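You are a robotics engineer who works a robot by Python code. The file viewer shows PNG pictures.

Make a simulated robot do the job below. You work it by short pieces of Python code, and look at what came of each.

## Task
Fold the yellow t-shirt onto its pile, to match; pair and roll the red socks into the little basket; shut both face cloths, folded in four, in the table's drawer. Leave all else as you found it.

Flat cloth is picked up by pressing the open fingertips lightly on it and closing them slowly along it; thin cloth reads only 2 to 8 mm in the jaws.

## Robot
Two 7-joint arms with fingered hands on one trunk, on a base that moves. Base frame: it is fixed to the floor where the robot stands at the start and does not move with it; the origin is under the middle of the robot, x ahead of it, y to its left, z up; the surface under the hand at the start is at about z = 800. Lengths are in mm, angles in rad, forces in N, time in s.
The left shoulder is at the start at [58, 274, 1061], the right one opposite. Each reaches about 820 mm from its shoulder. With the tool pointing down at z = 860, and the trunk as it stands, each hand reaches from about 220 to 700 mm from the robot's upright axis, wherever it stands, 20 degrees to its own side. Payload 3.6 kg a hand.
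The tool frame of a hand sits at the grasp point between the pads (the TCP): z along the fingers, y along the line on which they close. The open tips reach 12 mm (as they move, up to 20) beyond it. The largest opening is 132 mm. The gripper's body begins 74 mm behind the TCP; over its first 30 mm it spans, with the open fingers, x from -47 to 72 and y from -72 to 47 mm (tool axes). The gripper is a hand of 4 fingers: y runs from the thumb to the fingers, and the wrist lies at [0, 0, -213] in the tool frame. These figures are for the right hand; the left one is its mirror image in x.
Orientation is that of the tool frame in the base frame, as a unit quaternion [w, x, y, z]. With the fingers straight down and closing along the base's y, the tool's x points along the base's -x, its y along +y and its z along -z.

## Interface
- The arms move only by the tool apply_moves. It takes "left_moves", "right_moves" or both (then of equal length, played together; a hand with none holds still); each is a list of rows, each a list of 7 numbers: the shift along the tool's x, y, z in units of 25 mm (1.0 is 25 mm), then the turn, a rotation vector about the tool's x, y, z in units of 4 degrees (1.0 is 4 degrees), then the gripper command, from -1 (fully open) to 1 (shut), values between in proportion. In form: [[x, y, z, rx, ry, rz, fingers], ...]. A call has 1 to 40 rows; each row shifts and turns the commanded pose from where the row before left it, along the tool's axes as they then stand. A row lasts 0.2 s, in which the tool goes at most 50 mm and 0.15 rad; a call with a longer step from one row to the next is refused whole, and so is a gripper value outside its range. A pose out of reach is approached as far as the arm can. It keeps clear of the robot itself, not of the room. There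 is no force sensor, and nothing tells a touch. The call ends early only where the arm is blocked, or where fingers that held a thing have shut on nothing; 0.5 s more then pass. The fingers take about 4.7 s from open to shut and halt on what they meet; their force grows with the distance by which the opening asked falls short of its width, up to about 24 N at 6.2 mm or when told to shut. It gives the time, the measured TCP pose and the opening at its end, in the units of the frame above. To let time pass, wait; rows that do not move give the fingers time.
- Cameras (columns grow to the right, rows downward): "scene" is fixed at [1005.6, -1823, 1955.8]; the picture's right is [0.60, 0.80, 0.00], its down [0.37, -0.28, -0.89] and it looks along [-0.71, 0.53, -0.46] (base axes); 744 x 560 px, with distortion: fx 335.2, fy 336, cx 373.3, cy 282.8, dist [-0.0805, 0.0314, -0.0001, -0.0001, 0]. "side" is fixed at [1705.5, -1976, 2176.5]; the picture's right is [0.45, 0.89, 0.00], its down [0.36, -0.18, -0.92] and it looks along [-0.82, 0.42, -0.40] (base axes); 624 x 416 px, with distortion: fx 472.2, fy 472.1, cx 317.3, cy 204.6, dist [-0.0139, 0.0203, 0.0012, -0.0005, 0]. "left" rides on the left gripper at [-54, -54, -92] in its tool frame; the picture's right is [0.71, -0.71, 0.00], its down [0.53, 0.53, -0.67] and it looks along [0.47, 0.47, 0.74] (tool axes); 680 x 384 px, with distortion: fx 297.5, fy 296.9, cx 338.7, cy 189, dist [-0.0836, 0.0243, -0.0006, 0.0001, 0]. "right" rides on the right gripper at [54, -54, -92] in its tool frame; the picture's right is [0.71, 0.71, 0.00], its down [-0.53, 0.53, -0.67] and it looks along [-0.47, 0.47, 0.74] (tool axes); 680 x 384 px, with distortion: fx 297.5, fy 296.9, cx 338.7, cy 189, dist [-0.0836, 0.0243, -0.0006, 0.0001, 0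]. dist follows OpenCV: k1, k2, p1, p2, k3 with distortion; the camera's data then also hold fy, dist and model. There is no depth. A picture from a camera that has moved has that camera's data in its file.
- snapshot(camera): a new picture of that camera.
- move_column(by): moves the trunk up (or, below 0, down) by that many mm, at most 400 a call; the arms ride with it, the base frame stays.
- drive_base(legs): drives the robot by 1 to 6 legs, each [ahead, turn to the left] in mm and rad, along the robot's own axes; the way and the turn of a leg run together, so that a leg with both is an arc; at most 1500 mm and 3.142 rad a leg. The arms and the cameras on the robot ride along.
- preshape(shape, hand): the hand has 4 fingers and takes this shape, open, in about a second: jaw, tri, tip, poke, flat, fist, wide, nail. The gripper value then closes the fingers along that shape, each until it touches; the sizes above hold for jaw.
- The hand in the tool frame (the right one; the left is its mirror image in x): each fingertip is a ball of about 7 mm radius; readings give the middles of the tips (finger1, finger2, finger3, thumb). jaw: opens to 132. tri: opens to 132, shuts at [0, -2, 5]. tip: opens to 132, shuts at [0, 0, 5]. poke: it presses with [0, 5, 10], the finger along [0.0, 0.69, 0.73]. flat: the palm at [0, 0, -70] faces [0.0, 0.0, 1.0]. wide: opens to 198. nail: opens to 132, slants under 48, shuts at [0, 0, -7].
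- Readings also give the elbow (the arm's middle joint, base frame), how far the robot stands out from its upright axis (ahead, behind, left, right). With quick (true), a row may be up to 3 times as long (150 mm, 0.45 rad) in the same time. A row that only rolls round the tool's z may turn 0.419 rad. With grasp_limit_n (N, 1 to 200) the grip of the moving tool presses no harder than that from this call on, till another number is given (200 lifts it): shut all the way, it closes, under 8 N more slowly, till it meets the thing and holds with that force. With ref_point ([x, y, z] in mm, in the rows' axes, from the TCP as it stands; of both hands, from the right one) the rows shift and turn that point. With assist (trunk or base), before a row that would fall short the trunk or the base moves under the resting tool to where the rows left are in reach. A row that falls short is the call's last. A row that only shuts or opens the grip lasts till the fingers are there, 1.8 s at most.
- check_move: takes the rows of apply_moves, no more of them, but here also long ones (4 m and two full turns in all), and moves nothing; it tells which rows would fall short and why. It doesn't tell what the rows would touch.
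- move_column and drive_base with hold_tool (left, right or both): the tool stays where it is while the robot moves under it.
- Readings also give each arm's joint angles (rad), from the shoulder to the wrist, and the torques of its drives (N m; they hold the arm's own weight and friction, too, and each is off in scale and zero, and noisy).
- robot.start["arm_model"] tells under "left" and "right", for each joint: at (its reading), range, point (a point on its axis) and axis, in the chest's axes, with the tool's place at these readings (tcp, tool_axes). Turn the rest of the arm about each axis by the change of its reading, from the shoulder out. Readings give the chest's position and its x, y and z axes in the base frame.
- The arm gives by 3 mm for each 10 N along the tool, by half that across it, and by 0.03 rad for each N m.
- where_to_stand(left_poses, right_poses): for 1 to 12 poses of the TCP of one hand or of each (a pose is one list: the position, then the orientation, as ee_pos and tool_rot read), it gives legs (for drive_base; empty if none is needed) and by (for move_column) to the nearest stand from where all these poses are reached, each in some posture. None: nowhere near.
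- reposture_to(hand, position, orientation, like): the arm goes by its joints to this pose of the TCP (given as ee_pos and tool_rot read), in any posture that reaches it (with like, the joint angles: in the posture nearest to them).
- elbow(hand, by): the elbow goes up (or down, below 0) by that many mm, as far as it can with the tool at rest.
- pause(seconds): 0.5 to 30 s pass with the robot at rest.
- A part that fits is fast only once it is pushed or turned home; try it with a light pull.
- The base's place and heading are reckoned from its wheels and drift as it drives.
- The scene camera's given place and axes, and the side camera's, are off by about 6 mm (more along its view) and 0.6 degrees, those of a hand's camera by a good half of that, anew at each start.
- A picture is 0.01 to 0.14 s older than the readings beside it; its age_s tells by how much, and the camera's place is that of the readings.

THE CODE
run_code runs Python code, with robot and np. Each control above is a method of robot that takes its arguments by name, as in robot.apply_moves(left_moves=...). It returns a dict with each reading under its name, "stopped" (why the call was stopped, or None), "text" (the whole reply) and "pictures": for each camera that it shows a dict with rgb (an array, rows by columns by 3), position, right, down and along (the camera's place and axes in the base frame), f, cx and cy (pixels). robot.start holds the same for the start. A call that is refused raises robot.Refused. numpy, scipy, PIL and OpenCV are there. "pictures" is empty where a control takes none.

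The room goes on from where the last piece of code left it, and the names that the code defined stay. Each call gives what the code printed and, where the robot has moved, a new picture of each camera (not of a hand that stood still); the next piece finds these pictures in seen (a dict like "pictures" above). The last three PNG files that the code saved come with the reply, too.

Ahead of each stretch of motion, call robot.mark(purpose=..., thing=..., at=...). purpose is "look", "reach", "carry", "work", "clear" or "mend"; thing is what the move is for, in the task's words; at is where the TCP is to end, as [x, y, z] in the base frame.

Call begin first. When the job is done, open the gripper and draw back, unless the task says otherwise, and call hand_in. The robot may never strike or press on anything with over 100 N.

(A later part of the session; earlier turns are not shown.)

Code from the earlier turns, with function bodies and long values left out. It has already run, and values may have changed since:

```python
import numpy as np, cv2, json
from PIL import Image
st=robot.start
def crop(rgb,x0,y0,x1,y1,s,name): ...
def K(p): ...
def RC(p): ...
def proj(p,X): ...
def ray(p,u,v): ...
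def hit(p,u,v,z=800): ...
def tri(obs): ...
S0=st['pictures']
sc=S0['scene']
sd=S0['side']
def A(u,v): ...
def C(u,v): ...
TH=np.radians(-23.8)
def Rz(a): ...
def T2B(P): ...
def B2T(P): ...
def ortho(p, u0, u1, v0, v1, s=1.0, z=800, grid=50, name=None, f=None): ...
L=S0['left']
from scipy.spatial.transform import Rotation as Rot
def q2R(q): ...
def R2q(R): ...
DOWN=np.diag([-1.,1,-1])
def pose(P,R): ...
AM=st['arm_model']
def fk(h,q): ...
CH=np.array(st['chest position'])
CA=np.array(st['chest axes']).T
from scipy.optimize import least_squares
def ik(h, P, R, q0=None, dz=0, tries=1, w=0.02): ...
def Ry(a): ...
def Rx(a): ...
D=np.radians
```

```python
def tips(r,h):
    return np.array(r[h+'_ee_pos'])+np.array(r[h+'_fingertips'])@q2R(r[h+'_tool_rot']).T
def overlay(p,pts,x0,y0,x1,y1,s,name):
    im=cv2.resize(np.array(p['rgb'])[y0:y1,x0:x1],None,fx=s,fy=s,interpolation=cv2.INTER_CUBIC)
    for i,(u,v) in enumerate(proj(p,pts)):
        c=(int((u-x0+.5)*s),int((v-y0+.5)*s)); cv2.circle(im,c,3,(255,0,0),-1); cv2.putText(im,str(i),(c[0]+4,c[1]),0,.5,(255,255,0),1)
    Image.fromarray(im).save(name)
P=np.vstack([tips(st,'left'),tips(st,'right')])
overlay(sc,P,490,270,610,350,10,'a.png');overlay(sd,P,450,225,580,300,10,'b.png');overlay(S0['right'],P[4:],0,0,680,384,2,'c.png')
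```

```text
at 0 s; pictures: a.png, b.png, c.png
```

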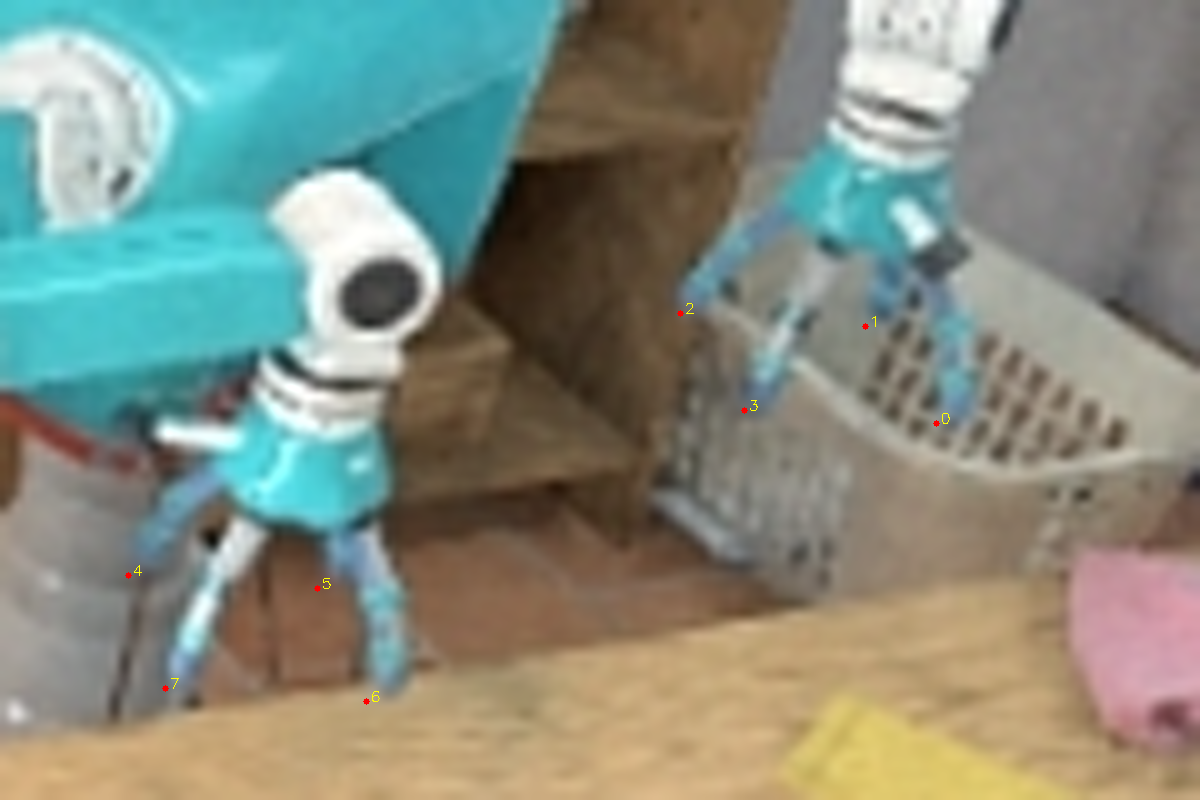

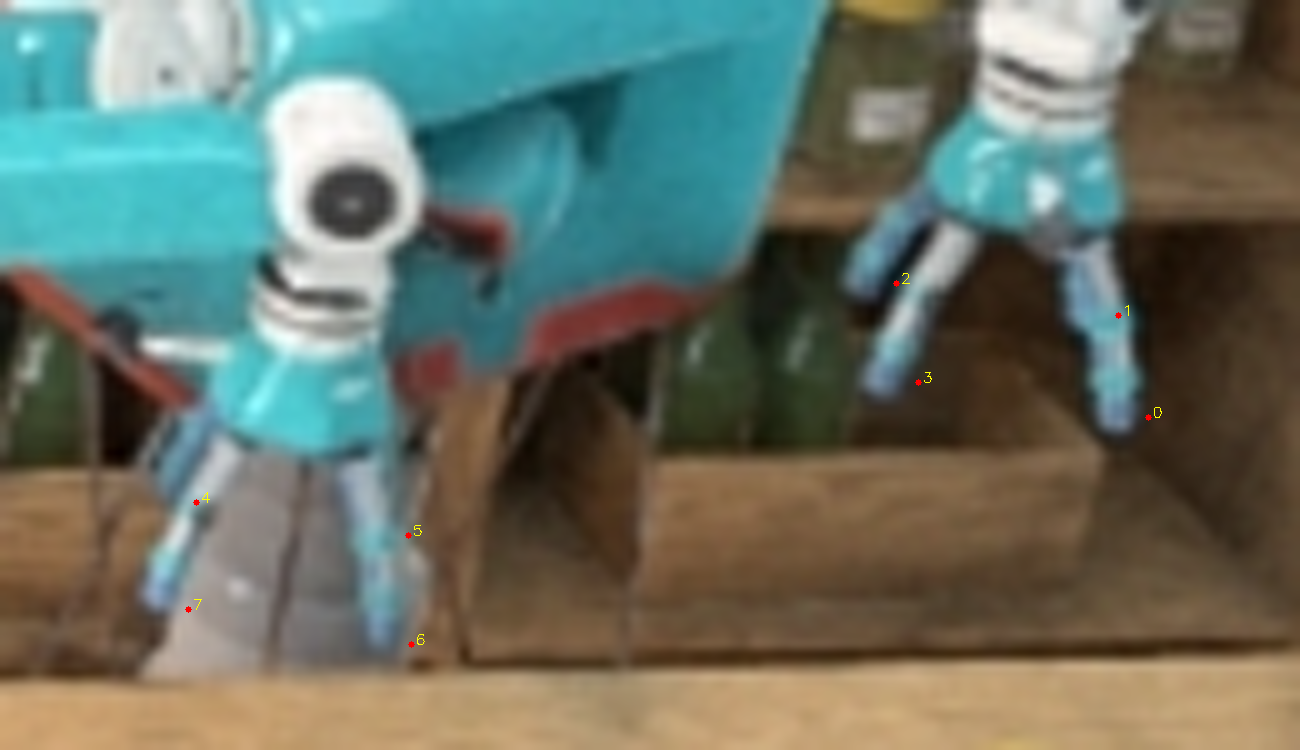

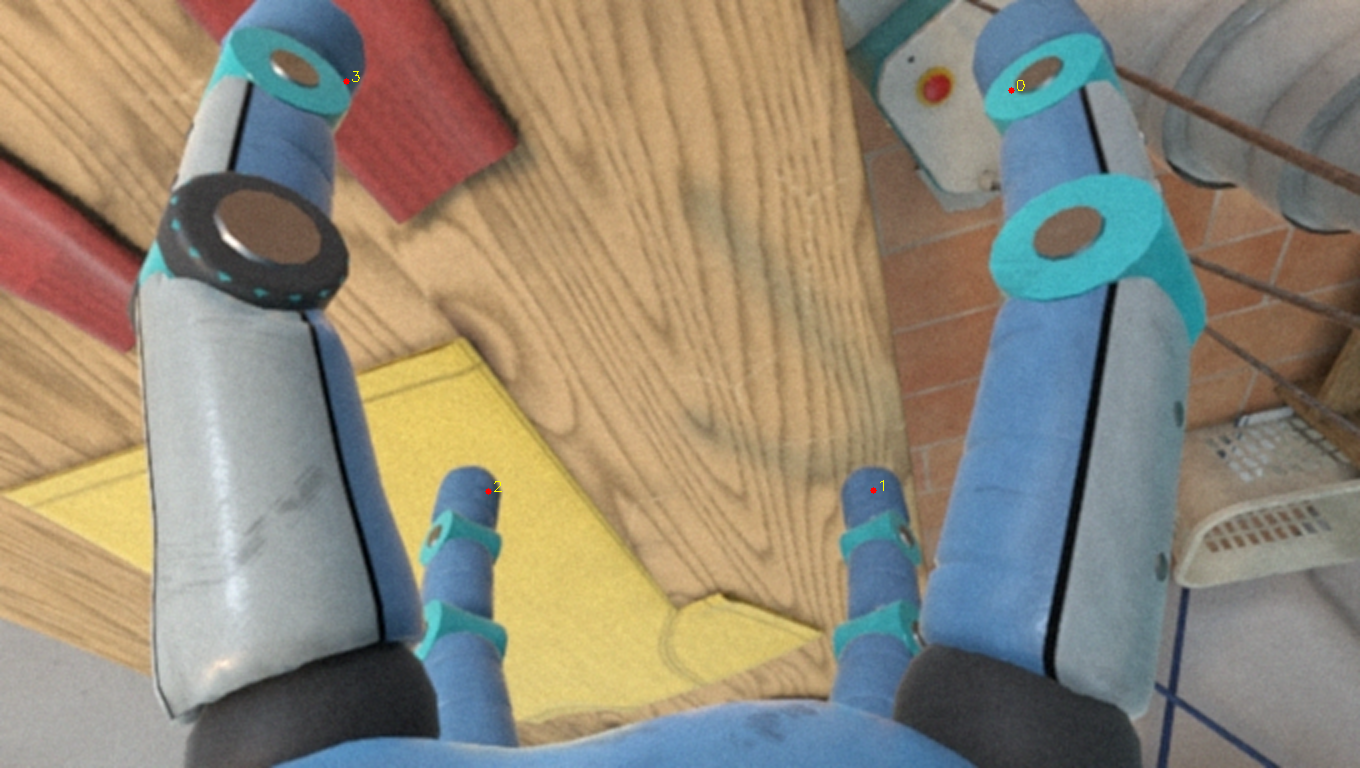

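```python
def adj(p,rv,dt=(0,0,0)):
    q=dict(p);R=RC(p);R=Rot.from_rotvec(rv).as_matrix()@R
    q['right'],q['down'],q['along']=R;q['position']=p['position']+np.array(dt);return q
def cA(u,v): return (490+u/10-.5,270+v/10-.5)
def cB(u,v): return (450+u/10-.5,225+v/10-.5)
osc={0:cA(955,410),2:cA(697,295),3:cA(760,395),4:cA(148,555),6:cA(386,680),7:cA(181,672)}
osd={0:cB(1117,415),2:cB(862,282),3:cB(880,380),6:cB(381,635),7:cB(157,597)}
Rr=S0['right']
feat=[(A(376,279),C(694,252),(462/2,338/2)),(A(553,470),C(813,442),(3/2,496/2)),(A(538,198),C(925,198),(822/2,632/2)),(A(513,229),C(884,228),(720/2,594/2)),(A(867,477),C(1186,499),None),(A(47,245),C(340,175),None),(A(345,715),C(497,605),None),(A(283,688),C(438,572),None)]
def res(x):
    a=adj(sc,x[0:3],x[3:6]);b=adj(sd,x[6:9],x[9:12]);c=adj(Rr,x[12:15],x[15:18]);z=x[18];r=[]
    for i,o in osc.items(): r+=list((proj(a,P[i])-o)/.7)
    for i,o in osd.items(): r+=list((proj(b,P[i])-o)/.7)
    for k,f in enumerate(feat):
        X=np.r_[x[19+2*k:21+2*k],z]
        for cam,o in zip((a,b,c),f):
            if o is not None:r+=list((proj(cam,X)-o)/.6)
    r+=list(x[0:3]/.008)+list(x[3:6]/6)+list(x[6:9]/.008)+list(x[9:12]/6)+list(x[12:15]/.006)+list(x[15:18]/4)
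    return np.array(r)
x0=np.r_[np.zeros(18),800,np.ravel([hit(sc,*f[0])[:2] for f in feat])]
s=least_squares(res,x0);x=s.x;print(x[:19].round(4),np.abs(s.fun).max())
print(np.sqrt(np.diag(np.linalg.inv(s.jac.T@s.jac)))[18])
for k in range(len(feat)):print(B2T(np.r_[x[19+2*k:21+2*k],x[18]]).round())
CAL={'scene':(x[0:3].copy(),x[3:6].copy()),'side':(x[6:9].copy(),x[9:12].copy())}
def cal(pics,n): return adj(pics[n],*CAL[n]) if n in CAL else pics[n]
ZT=x[18]
sc2=cal(S0,'scene');sd2=cal(S0,'side')
ortho(sc2,330,1130,-620,680,1,z=ZT,name='a.png');
# pile corners by two views
for n,a,c in [('near-right',(246,445),(476,370)),('near-left',(376,412),(626,359)),('far-left',(502,540),(711,478)),('far-right',(357,588),(530,493)),('sun',(351,472),(579,406))]:
    X,e=tri([(sc2,*A(*a)),(sd2,*C(*c))]);print(n,B2T(X).round(),np.round(e,1))
```

```text
[ 3.800000e-03  3.600000e-03 -2.900000e-03  8.110000e-02 -4.143400e+00
  1.938100e+00  2.700000e-03 -4.300000e-03  5.200000e-03  1.349500e+00
  8.317000e-01 -1.035900e+00 -6.000000e-04 -7.100000e-03 -7.500000e-03
  6.055800e+00  5.224600e+00  5.307000e-01  8.054474e+02] 1.5139458176364762
2.8401995867995176
[ 549. -167.  805.]
[ 879. -169.  805.]
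[462. 170. 805.]
[516.  85. 805.]
[974. 166. 805.]
[ 380. -553.  805.]
[1072. -565.  805.]
[1032. -607.  805.]
near-right [ 783. -501.  834.] [0.2 0.2]
near-left [ 783. -339.  842.] [0.1 0.1]
far-left [ 968. -324.  847.] [1.3 1.3]
far-right [ 988. -511.  859.] [1.2 1.2]
sun [ 843. -410.  833.] [0.5 0.5]
at 0 s; pictures: a.png
```

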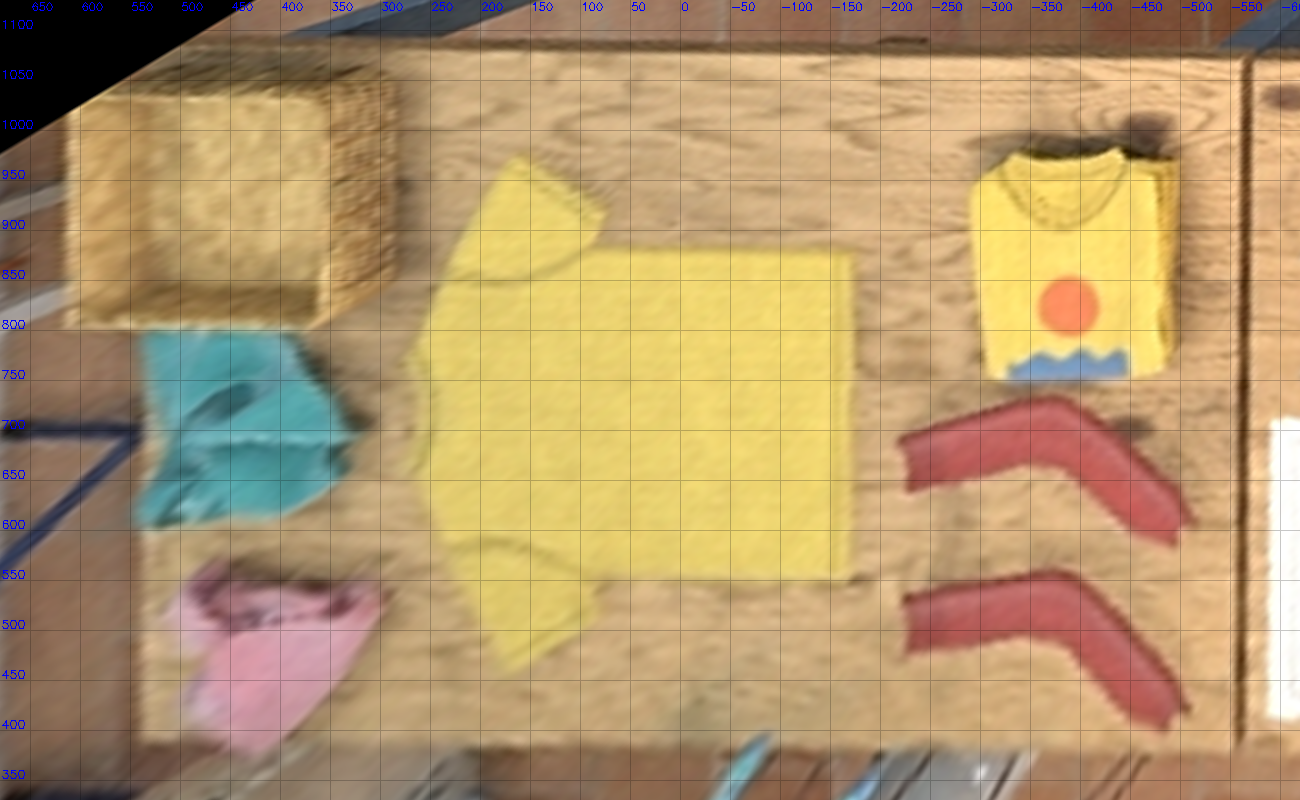

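```python
def show(r):
    print('t',r['time'],'stopped',r['stopped'],'base',r['robot x, y, heading'],'T',B2T([*r['robot x, y, heading'][:2],0])[:2].round(1))
    for h in ('left','right'):
        R=Rz(TH).T@q2R(r[h+'_tool_rot'])
        print(h,B2T(r[h+'_ee_pos']).round(1),'z',R[:,2].round(2),'y',R[:,1].round(2),'open',r[h+'_opening'],r[h+'_shape'],'q',r[h+'_joint angles'],'elb',B2T(r[h+'_elbow']).round())
robot.mark(purpose='reach',thing='yellow t-shirt',at=[float(v) for v in T2B([475,168,810])])
r=robot.drive_base(legs=[[0,float(TH)-0.002]]);show(r);print(r['text'])
```

```text
t 2.1 stopped None base [6.9, 18.1, -0.42] T [-1.  19.3]
left [ 420.4   -5.5 1002.8] z [-0.01 -0.   -1.  ] y [ 0.  1. -0.] open 131.9 jaw q [2.077, 0.487, -1.36, 1.421, -1.117, 1.604, -0.188] elb [ 342.  272. 1195.]
right [ 307.5 -355.4  911.6] z [ 0. -0. -1.] y [-0.  1. -0.] open 131.9 jaw q [0.56, 1.623, -0.127, 2.344, -1.293, 1.74, 2.513] elb [ 117. -568. 1069.]
time: 2.1
left_ee_pos: [382.4, -174.7, 1002.8]
left_tool_rot: [-0.004, 0.208, 0.978, -0.001]
left_opening: 131.9
left_shape: jaw
left_fingertips: [[-72.5, 0.3, 4.9], [-0.2, 72.9, 4.2], [73.2, 0.9, 5.3], [-0.6, -73.1, 4.7]]
left_joint angles: [2.077, 0.487, -1.36, 1.421, -1.117, 1.604, -0.188]
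left_joint torques: [12.77, 5.25, 5.08, -1.96, -0.06, -0.17, 0.01]
left_elbow: [423.1, 111.1, 1194.8]
right_ee_pos: [137.9, -449.3, 911.6]
right_tool_rot: [0.002, 0.205, 0.979, -0.001]
right_opening: 131.9
right_shape: jaw
right_fingertips: [[72.0, 0.8, 5.0], [0.3, 72.5, 5.4], [-72.1, -0.4, 4.7], [-0.1, -73.3, 4.5]]
right_joint angles: [0.56, 1.623, -0.127, 2.344, -1.293, 1.74, 2.513]
right_joint torques: [5.02, 8.55, 4.03, -1.4, -0.09, 0.1, -0.08]
right_elbow: [-121.9, -567.1, 1068.9]
trunk travel left (down, up): [-311.0, 364.0]
robot x, y, heading: [6.9, 18.1, -0.42]
stands out: [500.0, 260.0, 340.0, 650.0]
chest position: [25.3, 8.7, 1033.9]
chest axes: [[0.9098, -0.4056, -0.0879], [0.4072, 0.9133, 0.0], [0.0803, -0.0358, 0.9961]]
at 2 s; pictures: scene, right, left, side
```

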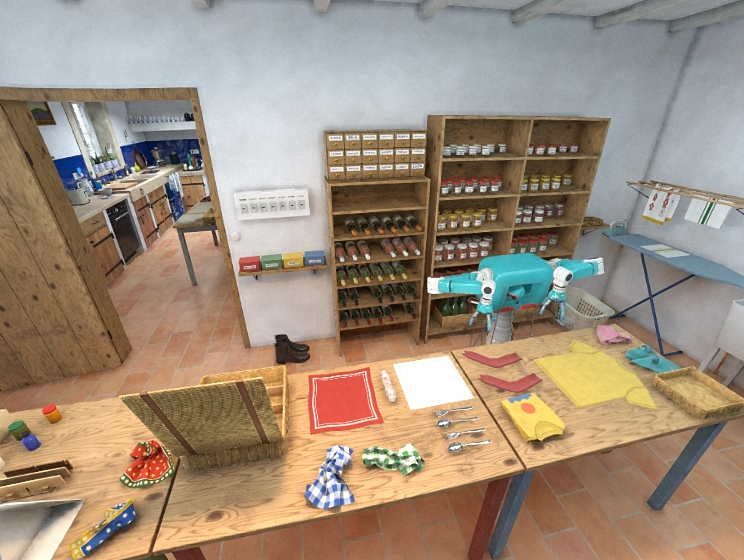

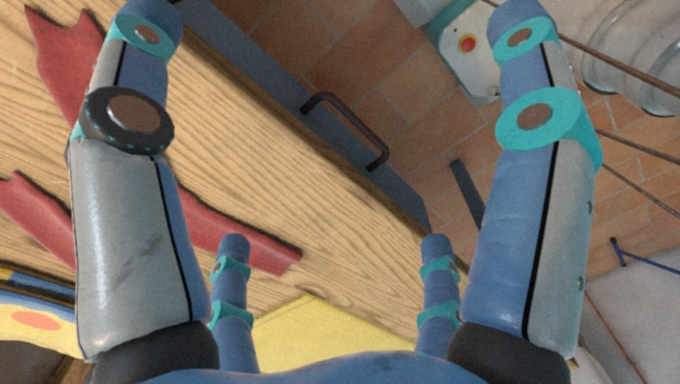

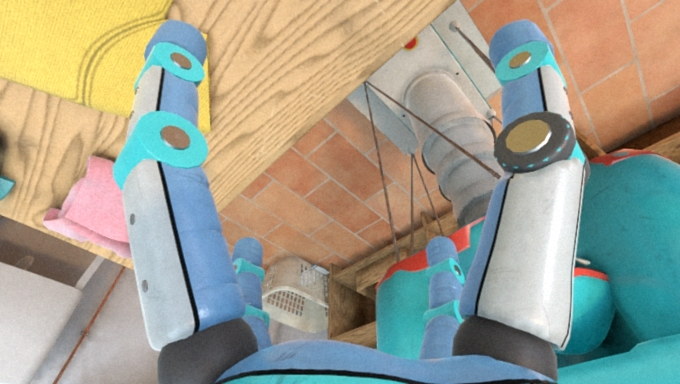

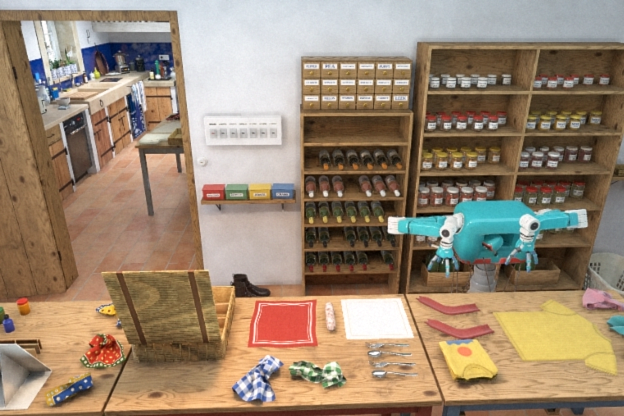

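```python
S1=dict(seen); r1=r
crop(S1['right']['rgb'],150,0,520,260,3.5,'a.png')
crop(S1['scene']['rgb'],420,235,620,365,6,'b.png')
crop(S1['side']['rgb'],375,185,600,310,6,'c.png')
p=S1['right']
for n,u,v in [('foot1',305,110),('foot2',371,168),('bend1',322,95),('bend2',387,153)]:
    d=B2T(ray(p,u,v));o=B2T(p['position'])
    print(n,[(o+d*(U-o[0])/d[0]).round() for U in (350,365,380,395,410)])
```

```text
foot1 [array([ 350., -351.,  790.]), array([ 365., -342.,  757.]), array([ 380., -333.,  724.]), array([ 395., -324.,  691.]), array([ 410., -315.,  657.])]
foot2 [array([ 350., -273.,  793.]), array([ 365., -252.,  760.]), array([ 380., -230.,  727.]), array([ 395., -209.,  694.]), array([ 410., -188.,  662.])]
bend1 [array([ 350., -336.,  739.]), array([ 365., -325.,  698.]), array([ 380., -314.,  657.]), array([ 395., -302.,  616.]), array([ 410., -291.,  575.])]
bend2 [array([ 350., -239.,  735.]), array([ 365., -213.,  694.]), array([ 380., -186.,  652.]), array([ 395., -160.,  611.]), array([ 410., -133.,  569.])]
at 2 s; pictures: a.png, b.png, c.png
```

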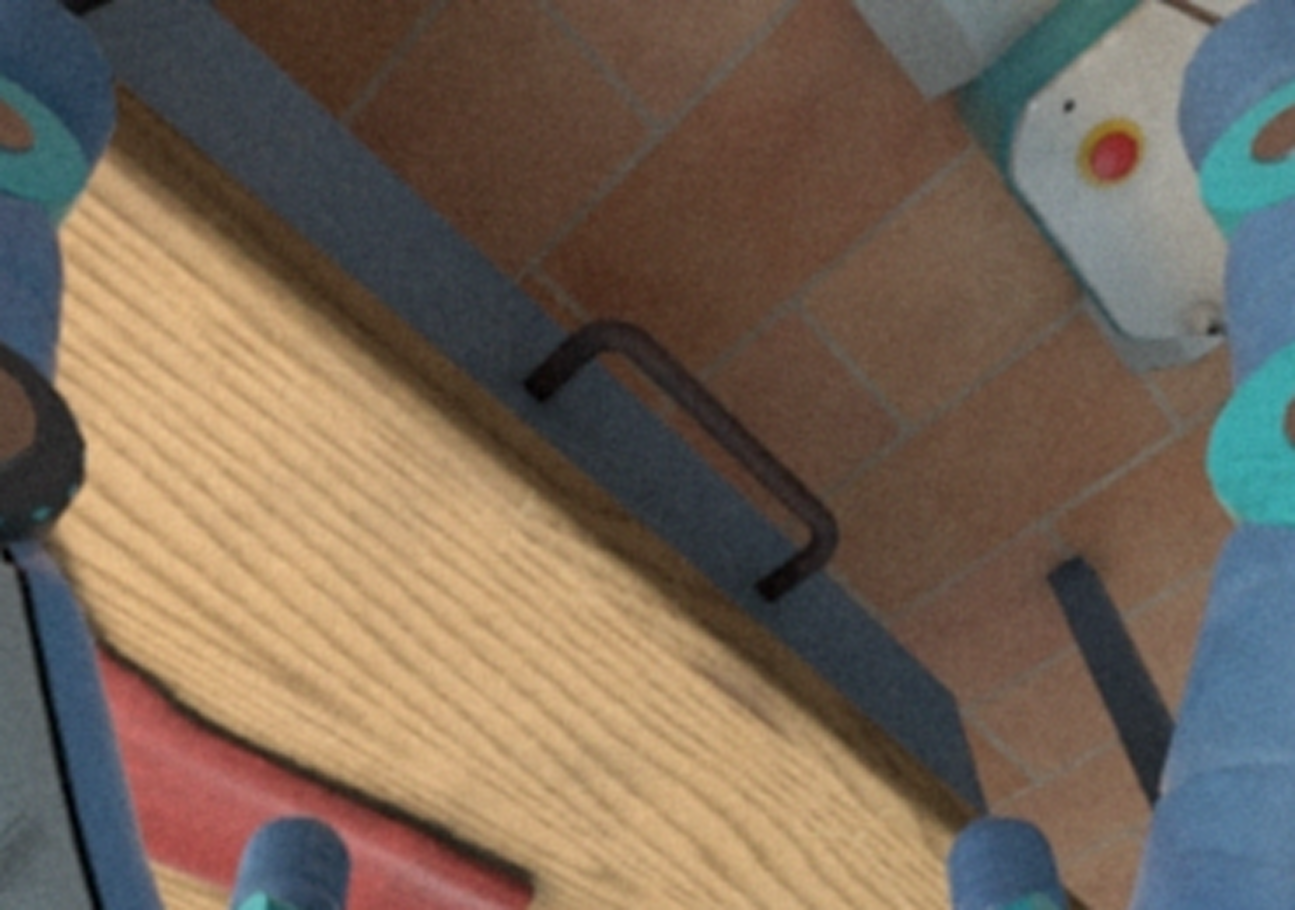

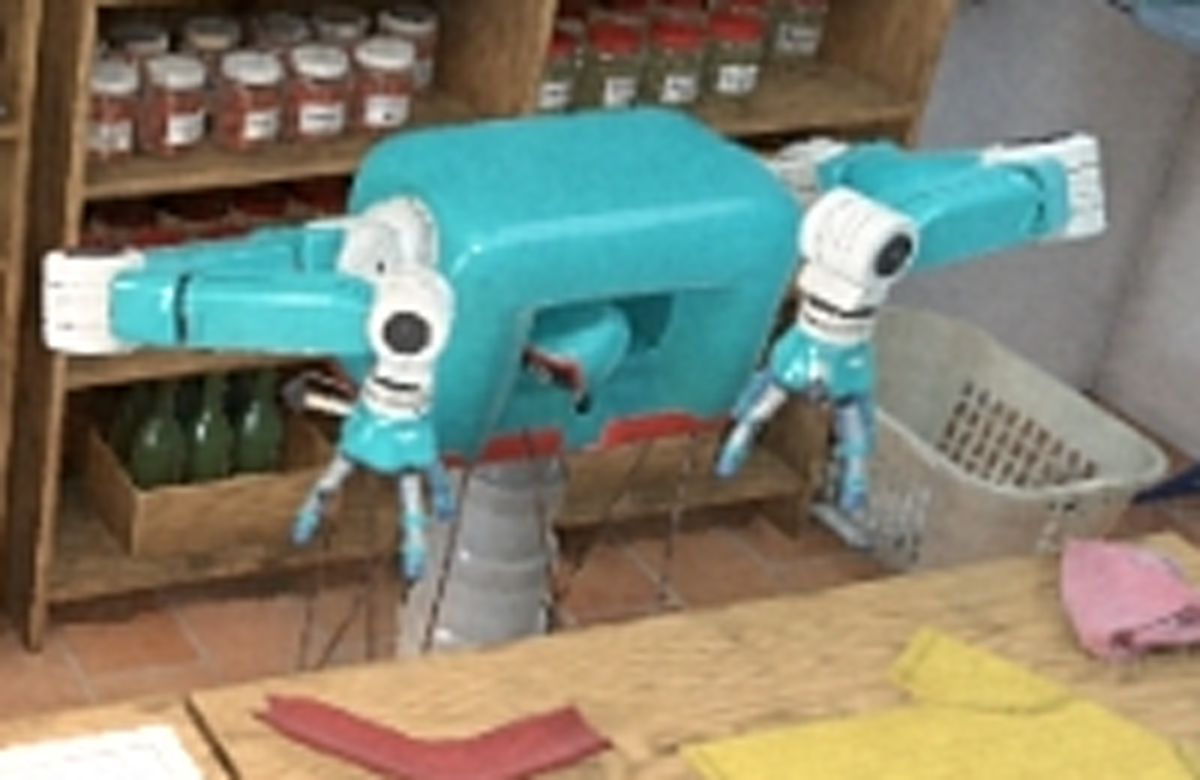

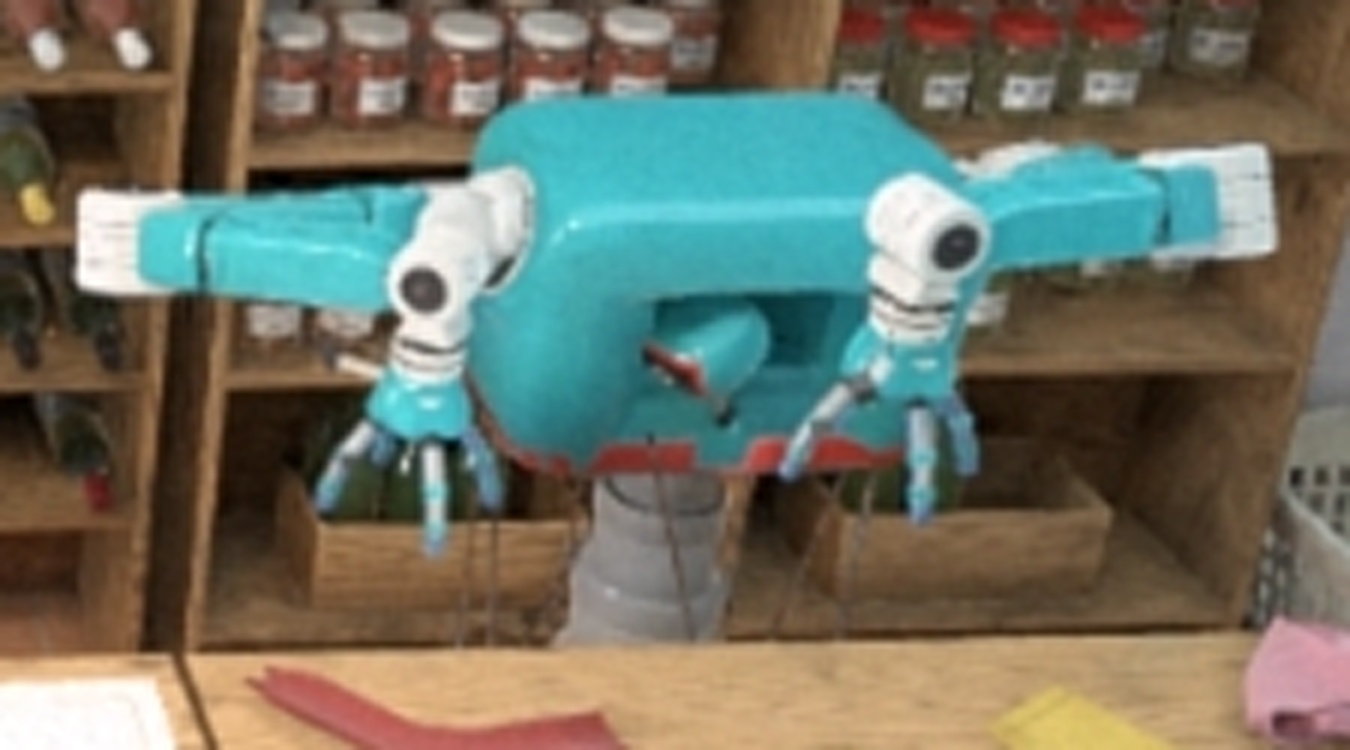

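```python
a=cal(S1,'scene');b=cal(S1,'side')
f=lambda u,v:(420+u/6-.5,235+v/6-.5);g=lambda u,v:(375+u/6-.5,185+v/6-.5)
for n,p,q in [('notch',(600,446),(746,467)),('notchL',(560,452),(694,470)),('turret',(582,405),(727,413)),('top',(470,245),(565,225)),('recess',(528,310),(640,298))]:
    X,e=tri([(a,*f(*p)),(b,*g(*q))]);print(n,B2T(X).round(),np.round(e,1))
CMD={}
def sync(r,hs=('left','right')):
    for h in hs: CMD[h]=[B2T(r[h+'_ee_pos']),Rz(TH).T@q2R(r[h+'_tool_rot']),CMD[h][2] if h in CMD else r[h+'_opening']]
sync(r)
def G(o): return float(np.clip(1-o/66,-1,1))
def rows_from(start,poses):
    p,R=start[0],start[1];out=[]
    for P_,R_,o in poses:
        d=R.T@(np.array(P_)-p)/25;w=np.degrees(Rot.from_matrix(R.T@R_).as_rotvec())/4
        out.append([float(x) for x in np.r_[d,w,G(o)]]);p,R=np.array(P_,float),R_
    return out
for u in (640,700,760,850):
    print(u,robot.check_move(left_moves=rows_from(CMD['left'],[([u,200,815],DOWN,60)]))['text'])
```

```text
notch [112.  46. 814.] [1. 1.]
notchL [113.  -5. 814.] [0.1 0.1]
turret [ 92.  28. 859.] [3.4 3.4]
top [ 114. -164. 1076.] [2.3 2.3]
recess [ 121.  -88. 1001.] [0.7 0.7]
640 every row is in reach
left fingertips at the last pose, as now bent (base frame): [[733.0, -104.0, 812.0], [695.0, -8.0, 812.0], [599.0, -45.0, 812.0], [636.0, -142.0, 812.0]]
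700 left hand would fall short: row 1 (row 1: the arm is stretched; short by 68.0 mm and 0.0 rad; no clear posture reaches the last pose from here; it does with the base 100.0 mm ahead and 0.0 to the left; it does with the tool turned by [-0.209, -0.471, 0.0] rad about the base axes; with assist the robot looks for a place from which the rows are in reach)
left fingertips at the last pose, as now bent (base frame): [[788.0, -128.0, 812.0], [750.0, -32.0, 812.0], [654.0, -70.0, 812.0], [691.0, -166.0, 812.0]]
760 left hand would fall short: row 1 (row 1: the arm is stretched; short by 154.0 mm and 0.0 rad; no clear posture reaches the last pose from here; it does with the base 200.0 mm ahead and 0.0 to the left; with assist the robot looks for a place from which the rows are in reach)
left fingertips at the last pose, as now bent (base frame): [[843.0, -153.0, 812.0], [805.0, -56.0, 812.0], [709.0, -94.0, 812.0], [746.0, -190.0, 812.0]]
850 left hand would fall short: row 1 (row 1: the arm is stretched; short by 267.0 mm and 0.0 rad; no clear posture reaches the last pose from here; it does with the base 300.0 mm ahead and 0.0 to the left; with assist the robot looks for a place from which the rows are in reach)
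left fingertips at the last pose, as now bent (base frame): [[925.0, -189.0, 812.0], [887.0, -93.0, 812.0], [791.0, -130.0, 812.0], [829.0, -226.0, 812.0]]
at 2 s; pictures: scene, side
```

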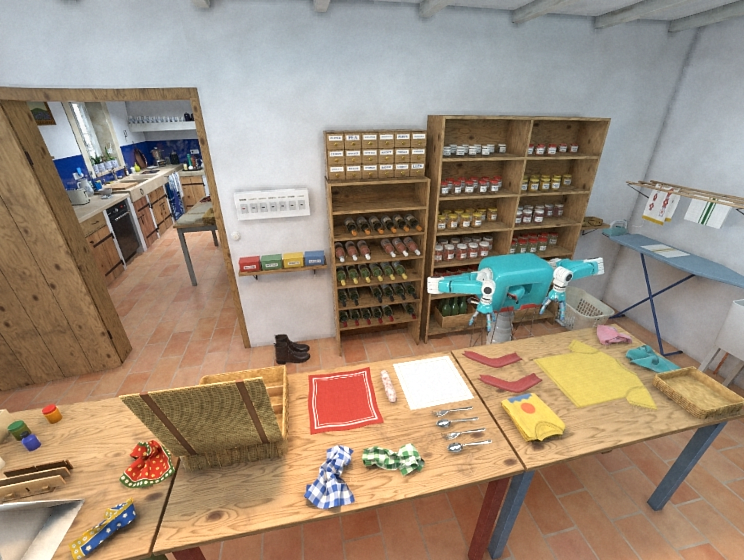

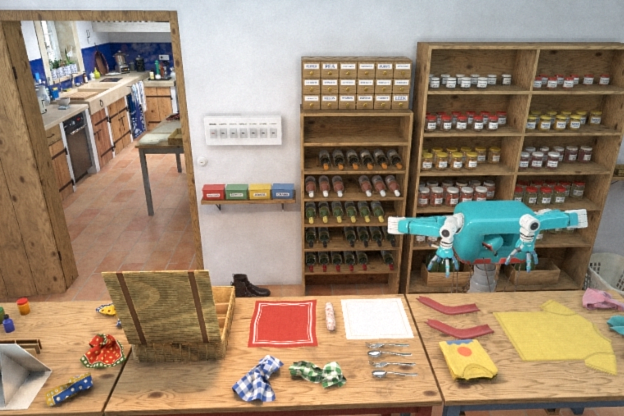

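```python
im1=cv2.resize(S0['left']['rgb'][0:190,0:200],None,fx=3.5,fy=3.5,interpolation=cv2.INTER_CUBIC)
im2=cv2.resize(S1['right']['rgb'][0:190,0:200],None,fx=3.5,fy=3.5,interpolation=cv2.INTER_CUBIC)
Image.fromarray(np.hstack([im1,im2])).save('a.png')
i1=ortho(S1['left'],330,800,-200,560,.9,z=804);i2=ortho(S1['right'],330,800,-560,200,.9,z=804)
Image.fromarray(np.hstack([i1,i2])).save('b.png')
idn=lambda X:X
i1=ortho(S0['left'],-300,350,-330,330,1,z=160,f=idn);i2=ortho(S0['right'],-300,350,-330,330,1,z=160,f=idn)
Image.fromarray(np.hstack([i1,i2])).save('c.png')
```

```text
at 2 s; pictures: a.png, b.png, c.png
```

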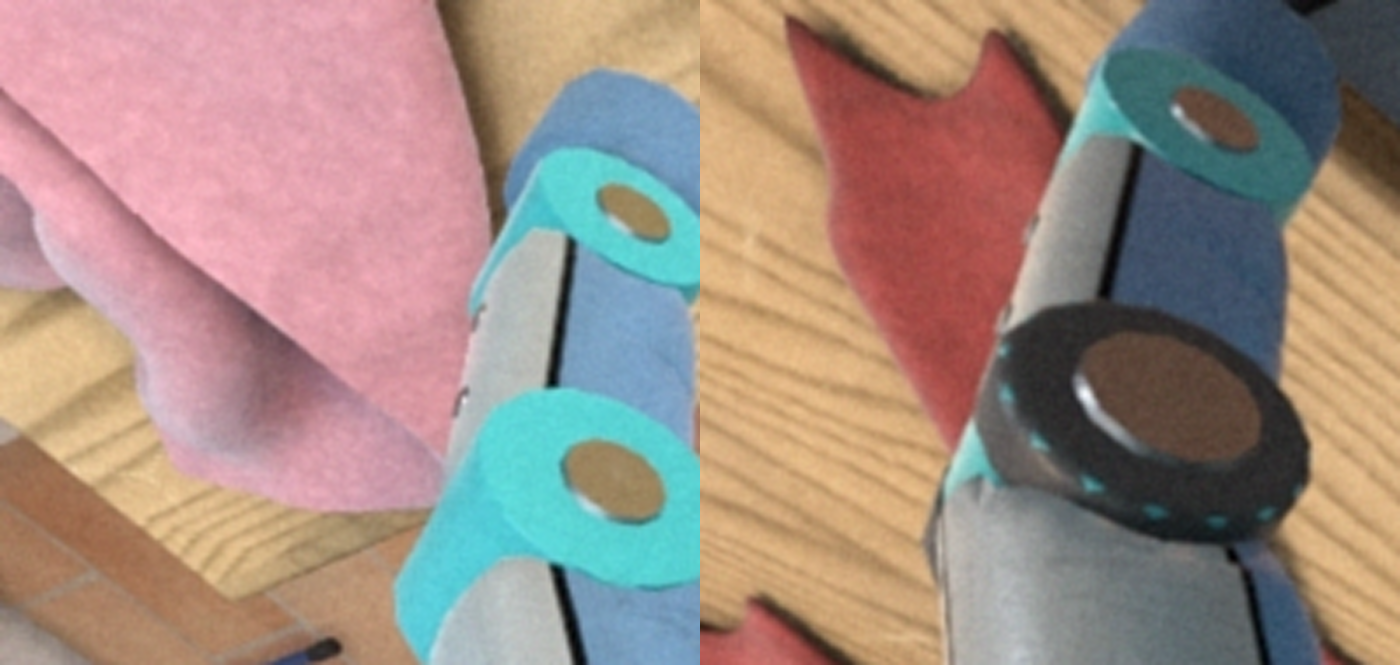

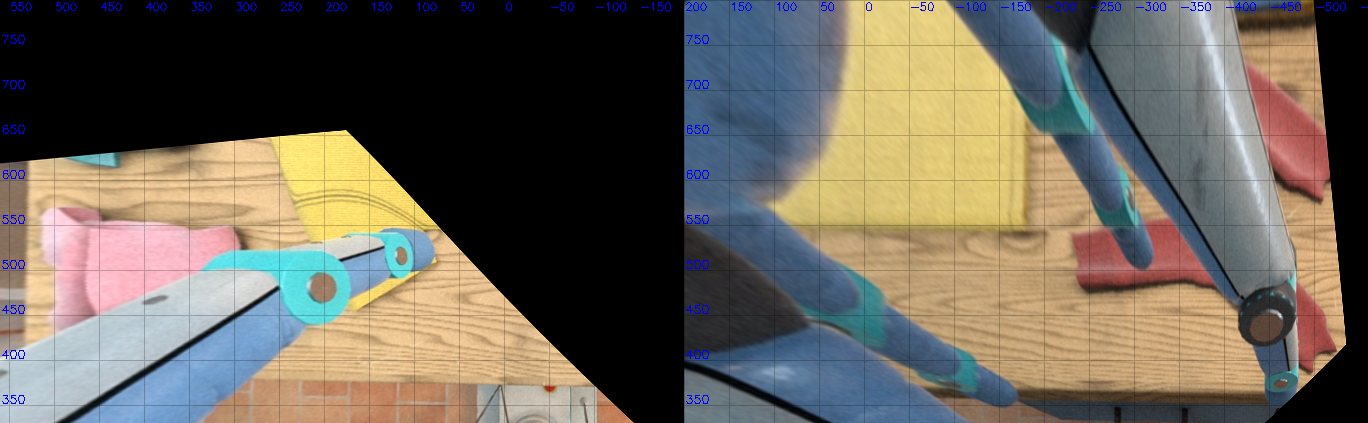

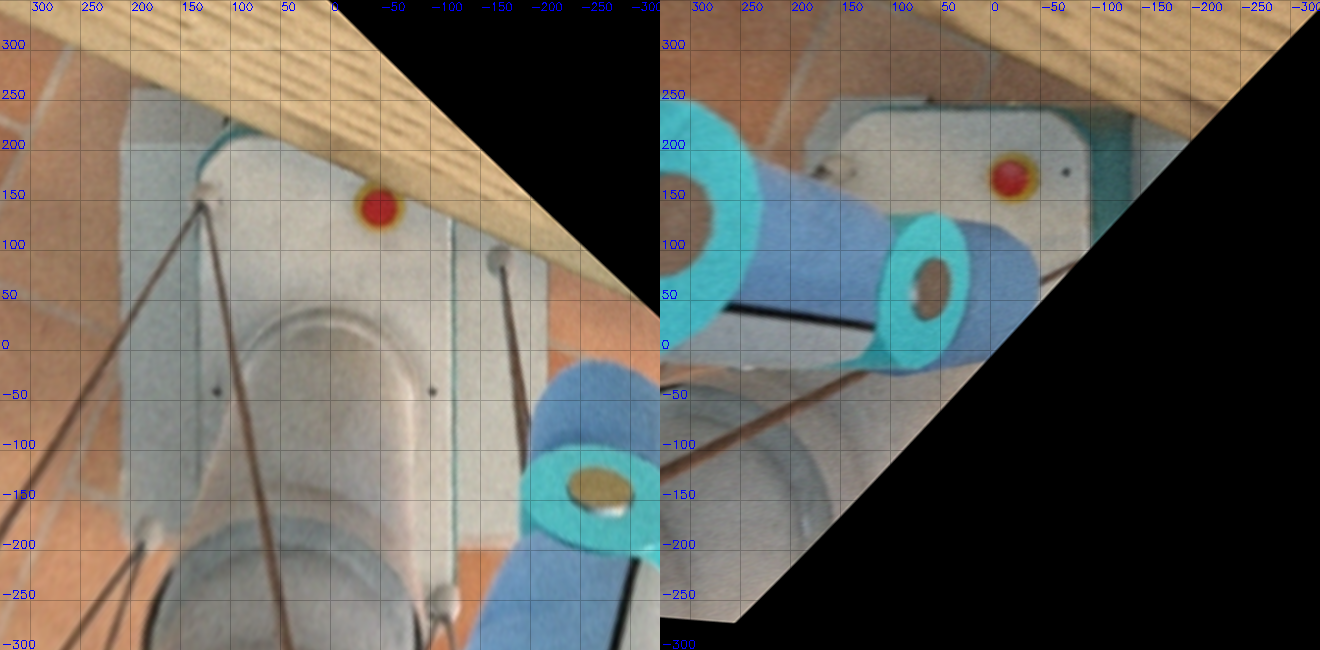

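```python
from scipy.interpolate import CubicHermiteSpline, PchipInterpolator
def ORI(yaw=0,tilt=0,tdir=0):
    # yaw about the vertical from DOWN; the fingers lean by tilt toward the direction tdir (deg, table frame)
    ax=Rz(D(tdir))@np.array([0,-1.,0])
    return Rot.from_rotvec(ax*D(tilt)).as_matrix()@Rz(D(yaw))@DOWN
def herm(ts,Y,n,stop=True):
    Y=np.array(Y,float);d=PchipInterpolator(ts,Y).derivative()(ts) if len(ts)>2 else np.zeros_like(Y)
    d[0]=0;d[-1]=0
    return CubicHermiteSpline(ts,Y,d)(np.arange(1,n+1))
def traj(h,wps,start=None):
    s=start or CMD[h];ts=[0];P_=[s[0]];R_=[s[1]];O=[s[2]]
    for w in wps:
        w=list(w)+[None]*(4-len(w))
        ts.append(w[0]);P_.append(P_[-1] if w[1] is None else np.array(w[1],float));R_.append(R_[-1] if w[2] is None else w[2]);O.append(O[-1] if w[3] is None else w[3])
    n=int(ts[-1]);pp=herm(ts,P_,n)
    Q=[Rot.from_matrix(x).as_quat() for x in R_]
    for i in range(1,len(Q)):
        if Q[i]@Q[i-1]<0:Q[i]=-Q[i]
    qq=herm(ts,Q,n);oo=np.interp(np.arange(1,n+1),ts,O)
    return [(pp[i],Rot.from_quat(qq[i]).as_matrix(),float(oo[i])) for i in range(n)]
LOG=[];LAST=r
def mk(L=None,R=None):
    a={}
    n=max(len(x) for x in (L,R) if x)
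    for h,t in (('left',L),('right',R)):
        if t: t=list(t)+[t[-1]]*(n-len(t));a[h+'_moves']=rows_from(CMD[h],t)
    return a
def chk(L=None,R=None):
    a=mk(L,R)
    for k,v in a.items():
        v=np.array(v);print(k,len(v),'max step',(np.linalg.norm(v[:,:3],axis=1)*25).max().round(1),'max rot',(np.linalg.norm(v[:,3:6],axis=1)*D(4)).max().round(3))
    t=robot.check_move(**a)['text'];print('\n'.join(l for l in t.split('\n') if 'fingertips at' not in l));return 'every row is in reach' in t
def go(L=None,R=None,quiet=False,**kw):
    global LAST
    r=robot.apply_moves(**mk(L,R),**kw);LAST=r;LOG.append(r)
    for h,t in (('left',L),('right',R)):
        if t:
            CMD[h]=[np.array(t[-1][0]),t[-1][1],t[-1][2]]
            e=B2T(r[h+'_ee_pos'])-CMD[h][0];er=Rot.from_matrix(Rz(TH).T@q2R(r[h+'_tool_rot'])@CMD[h][1].T).as_rotvec()
            if not quiet:print(h,'at',B2T(r[h+'_ee_pos']).round(1),'err',e.round(1),er.round(3),'open',r[h+'_opening'],'tips',r[h+'_fingertips'],'q',np.round(r[h+'_joint angles'],2))
    if r['stopped']:print('STOPPED',r['stopped']);print(r['text'])
    return r
def mark(p,t,P_): robot.mark(purpose=p,thing=t,at=[float(v) for v in T2B(P_)])
mark('reach','yellow t-shirt',[488,158,810])
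for h in ('left','right'):
    r=robot.preshape(shape='tip',hand=h);print(r[h+'_fingertips'],r[h+'_opening'])
LAST=r
L=traj('left',[(16,[488,158,850],DOWN,42)]);R=traj('right',[(16,[560,-138,850],DOWN,42)])
chk(L,R)
```

```text
[[-96.9, -0.1, -8.8], [-0.2, 72.9, 4.2], [96.5, -0.7, -8.0], [-0.6, -73.1, 4.7]] 131.9
[[94.2, 0.4, -8.8], [0.3, 72.5, 5.4], [-94.4, 0.5, -7.1], [-0.1, -73.3, 4.5]] 131.9
left_moves 16 max step 21.8 max rot 0.001
right_moves 16 max step 31.6 max rot 0.0
every row is in reach
at 4 s; pictures: scene, side
```

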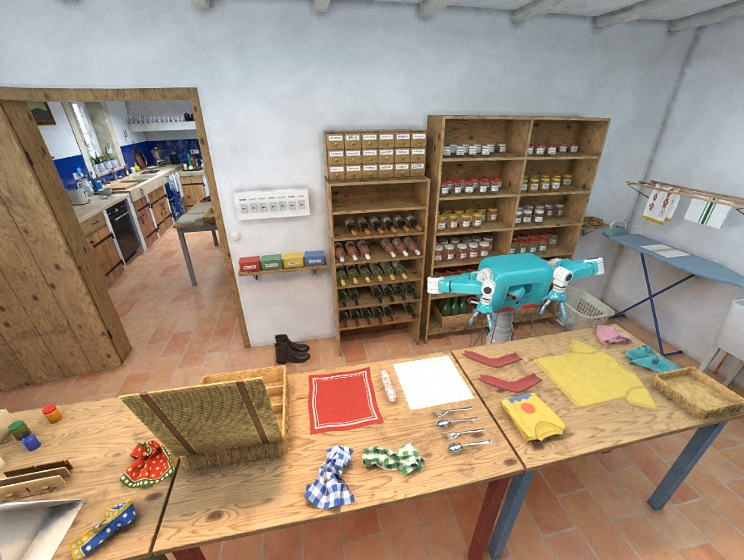

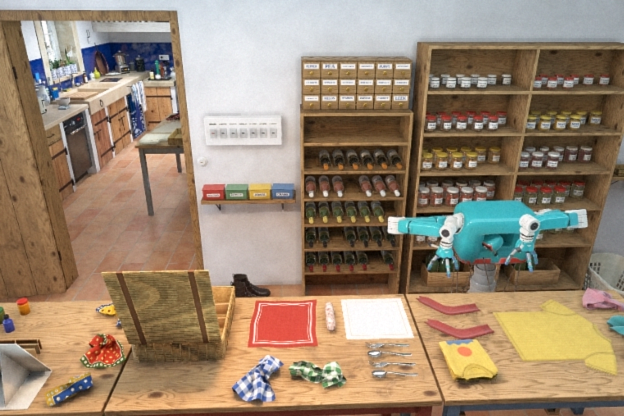

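```python
r=go(L,R)
```

```text
left at [486.8 158.3 851.7] err [-1.2  0.3  1.7] [-0.001  0.006  0.001] open 42.6 tips [[-96.9, -0.1, -8.8], [-0.2, 26.7, 4.9], [94.9, -0.4, -8.5], [-0.6, -27.6, 4.6]] q [ 1.73  0.84 -1.51  1.67 -1.38  1.39 -0.41]
right at [ 559.8 -139.1  851.6] err [-0.2 -1.1  1.6] [-0.002 -0.     0.003] open 41.7 tips [[95.3, 0.3, -9.0], [-0.9, 27.9, 4.5], [-96.3, -0.2, -8.8], [0.6, -27.2, 5.1]] q [ 1.45  0.65 -1.04  1.29 -1.7   1.72  2.47]
at 8 s; pictures: scene, right, left, side
```

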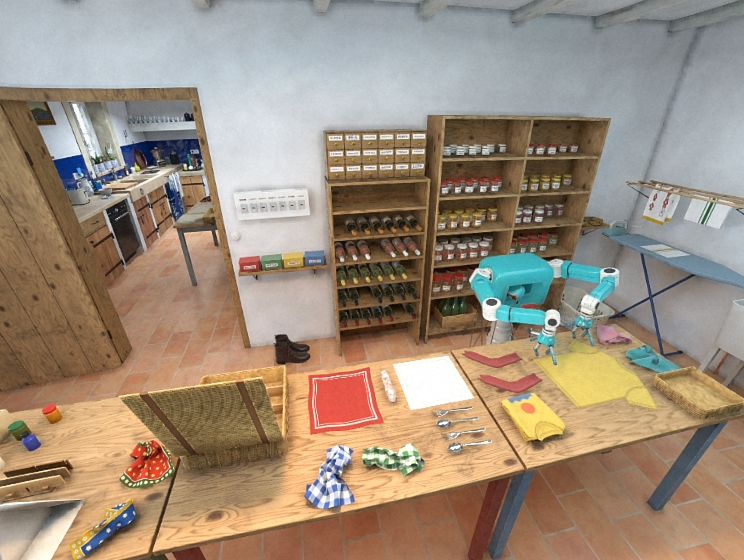

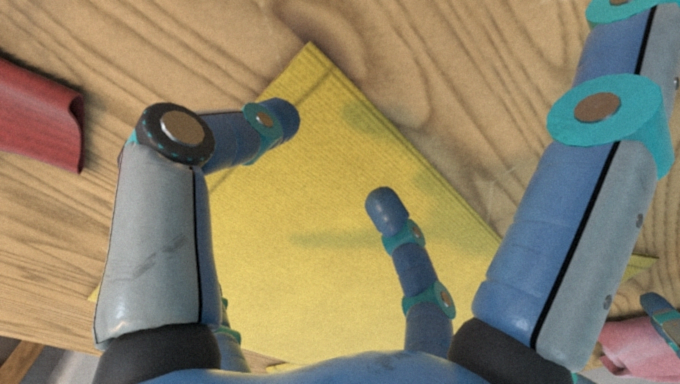

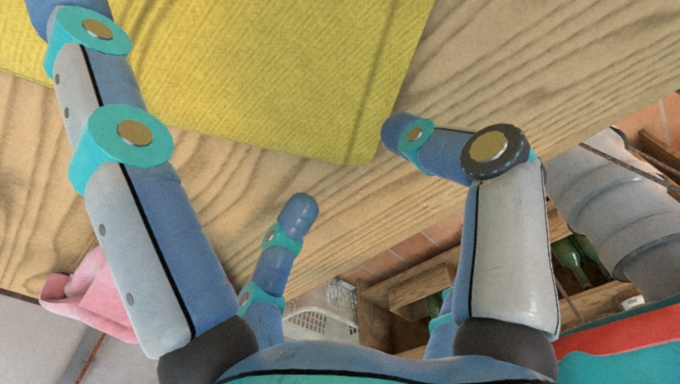

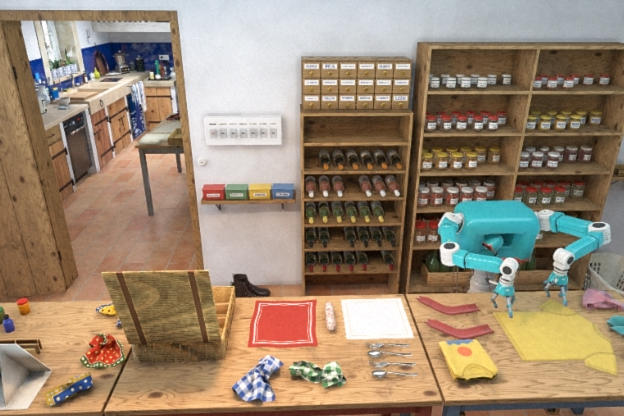

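```python
S2=dict(seen);r2=r
def ov_tips(r,h,p,s=2):
    im=cv2.resize(np.array(p['rgb']),None,fx=s,fy=s,interpolation=cv2.INTER_CUBIC)
    for t in tips(r,h):
        d=np.linalg.norm(t-p['position']);a=(t-p['position'])/d;e1=np.cross(a,[0.3,.2,1]);e1/=np.linalg.norm(e1);e2=np.cross(a,e1)
        c=proj(p,[t+7*(np.cos(k)*e1+np.sin(k)*e2) for k in np.linspace(0,6.283,24)])
        cv2.polylines(im,[((c+.5)*s).astype(np.int32)],True,(255,0,0),1)
    return im
Image.fromarray(ov_tips(r,'right',S2['right'],4)[100:1100,800:1900]).save('a.png')
Image.fromarray(ov_tips(r,'left',S2['left'],4)[100:1100,800:1900]).save('b.png')
print(B2T(hit(S2['right'],309,41,804)),B2T(hit(S2['left'],371,165,804)))
```

```text
[ 542.10651853 -176.4578408   804.        ] [451.47103881 166.95671893 804.        ]
at 8 s; pictures: a.png, b.png
```

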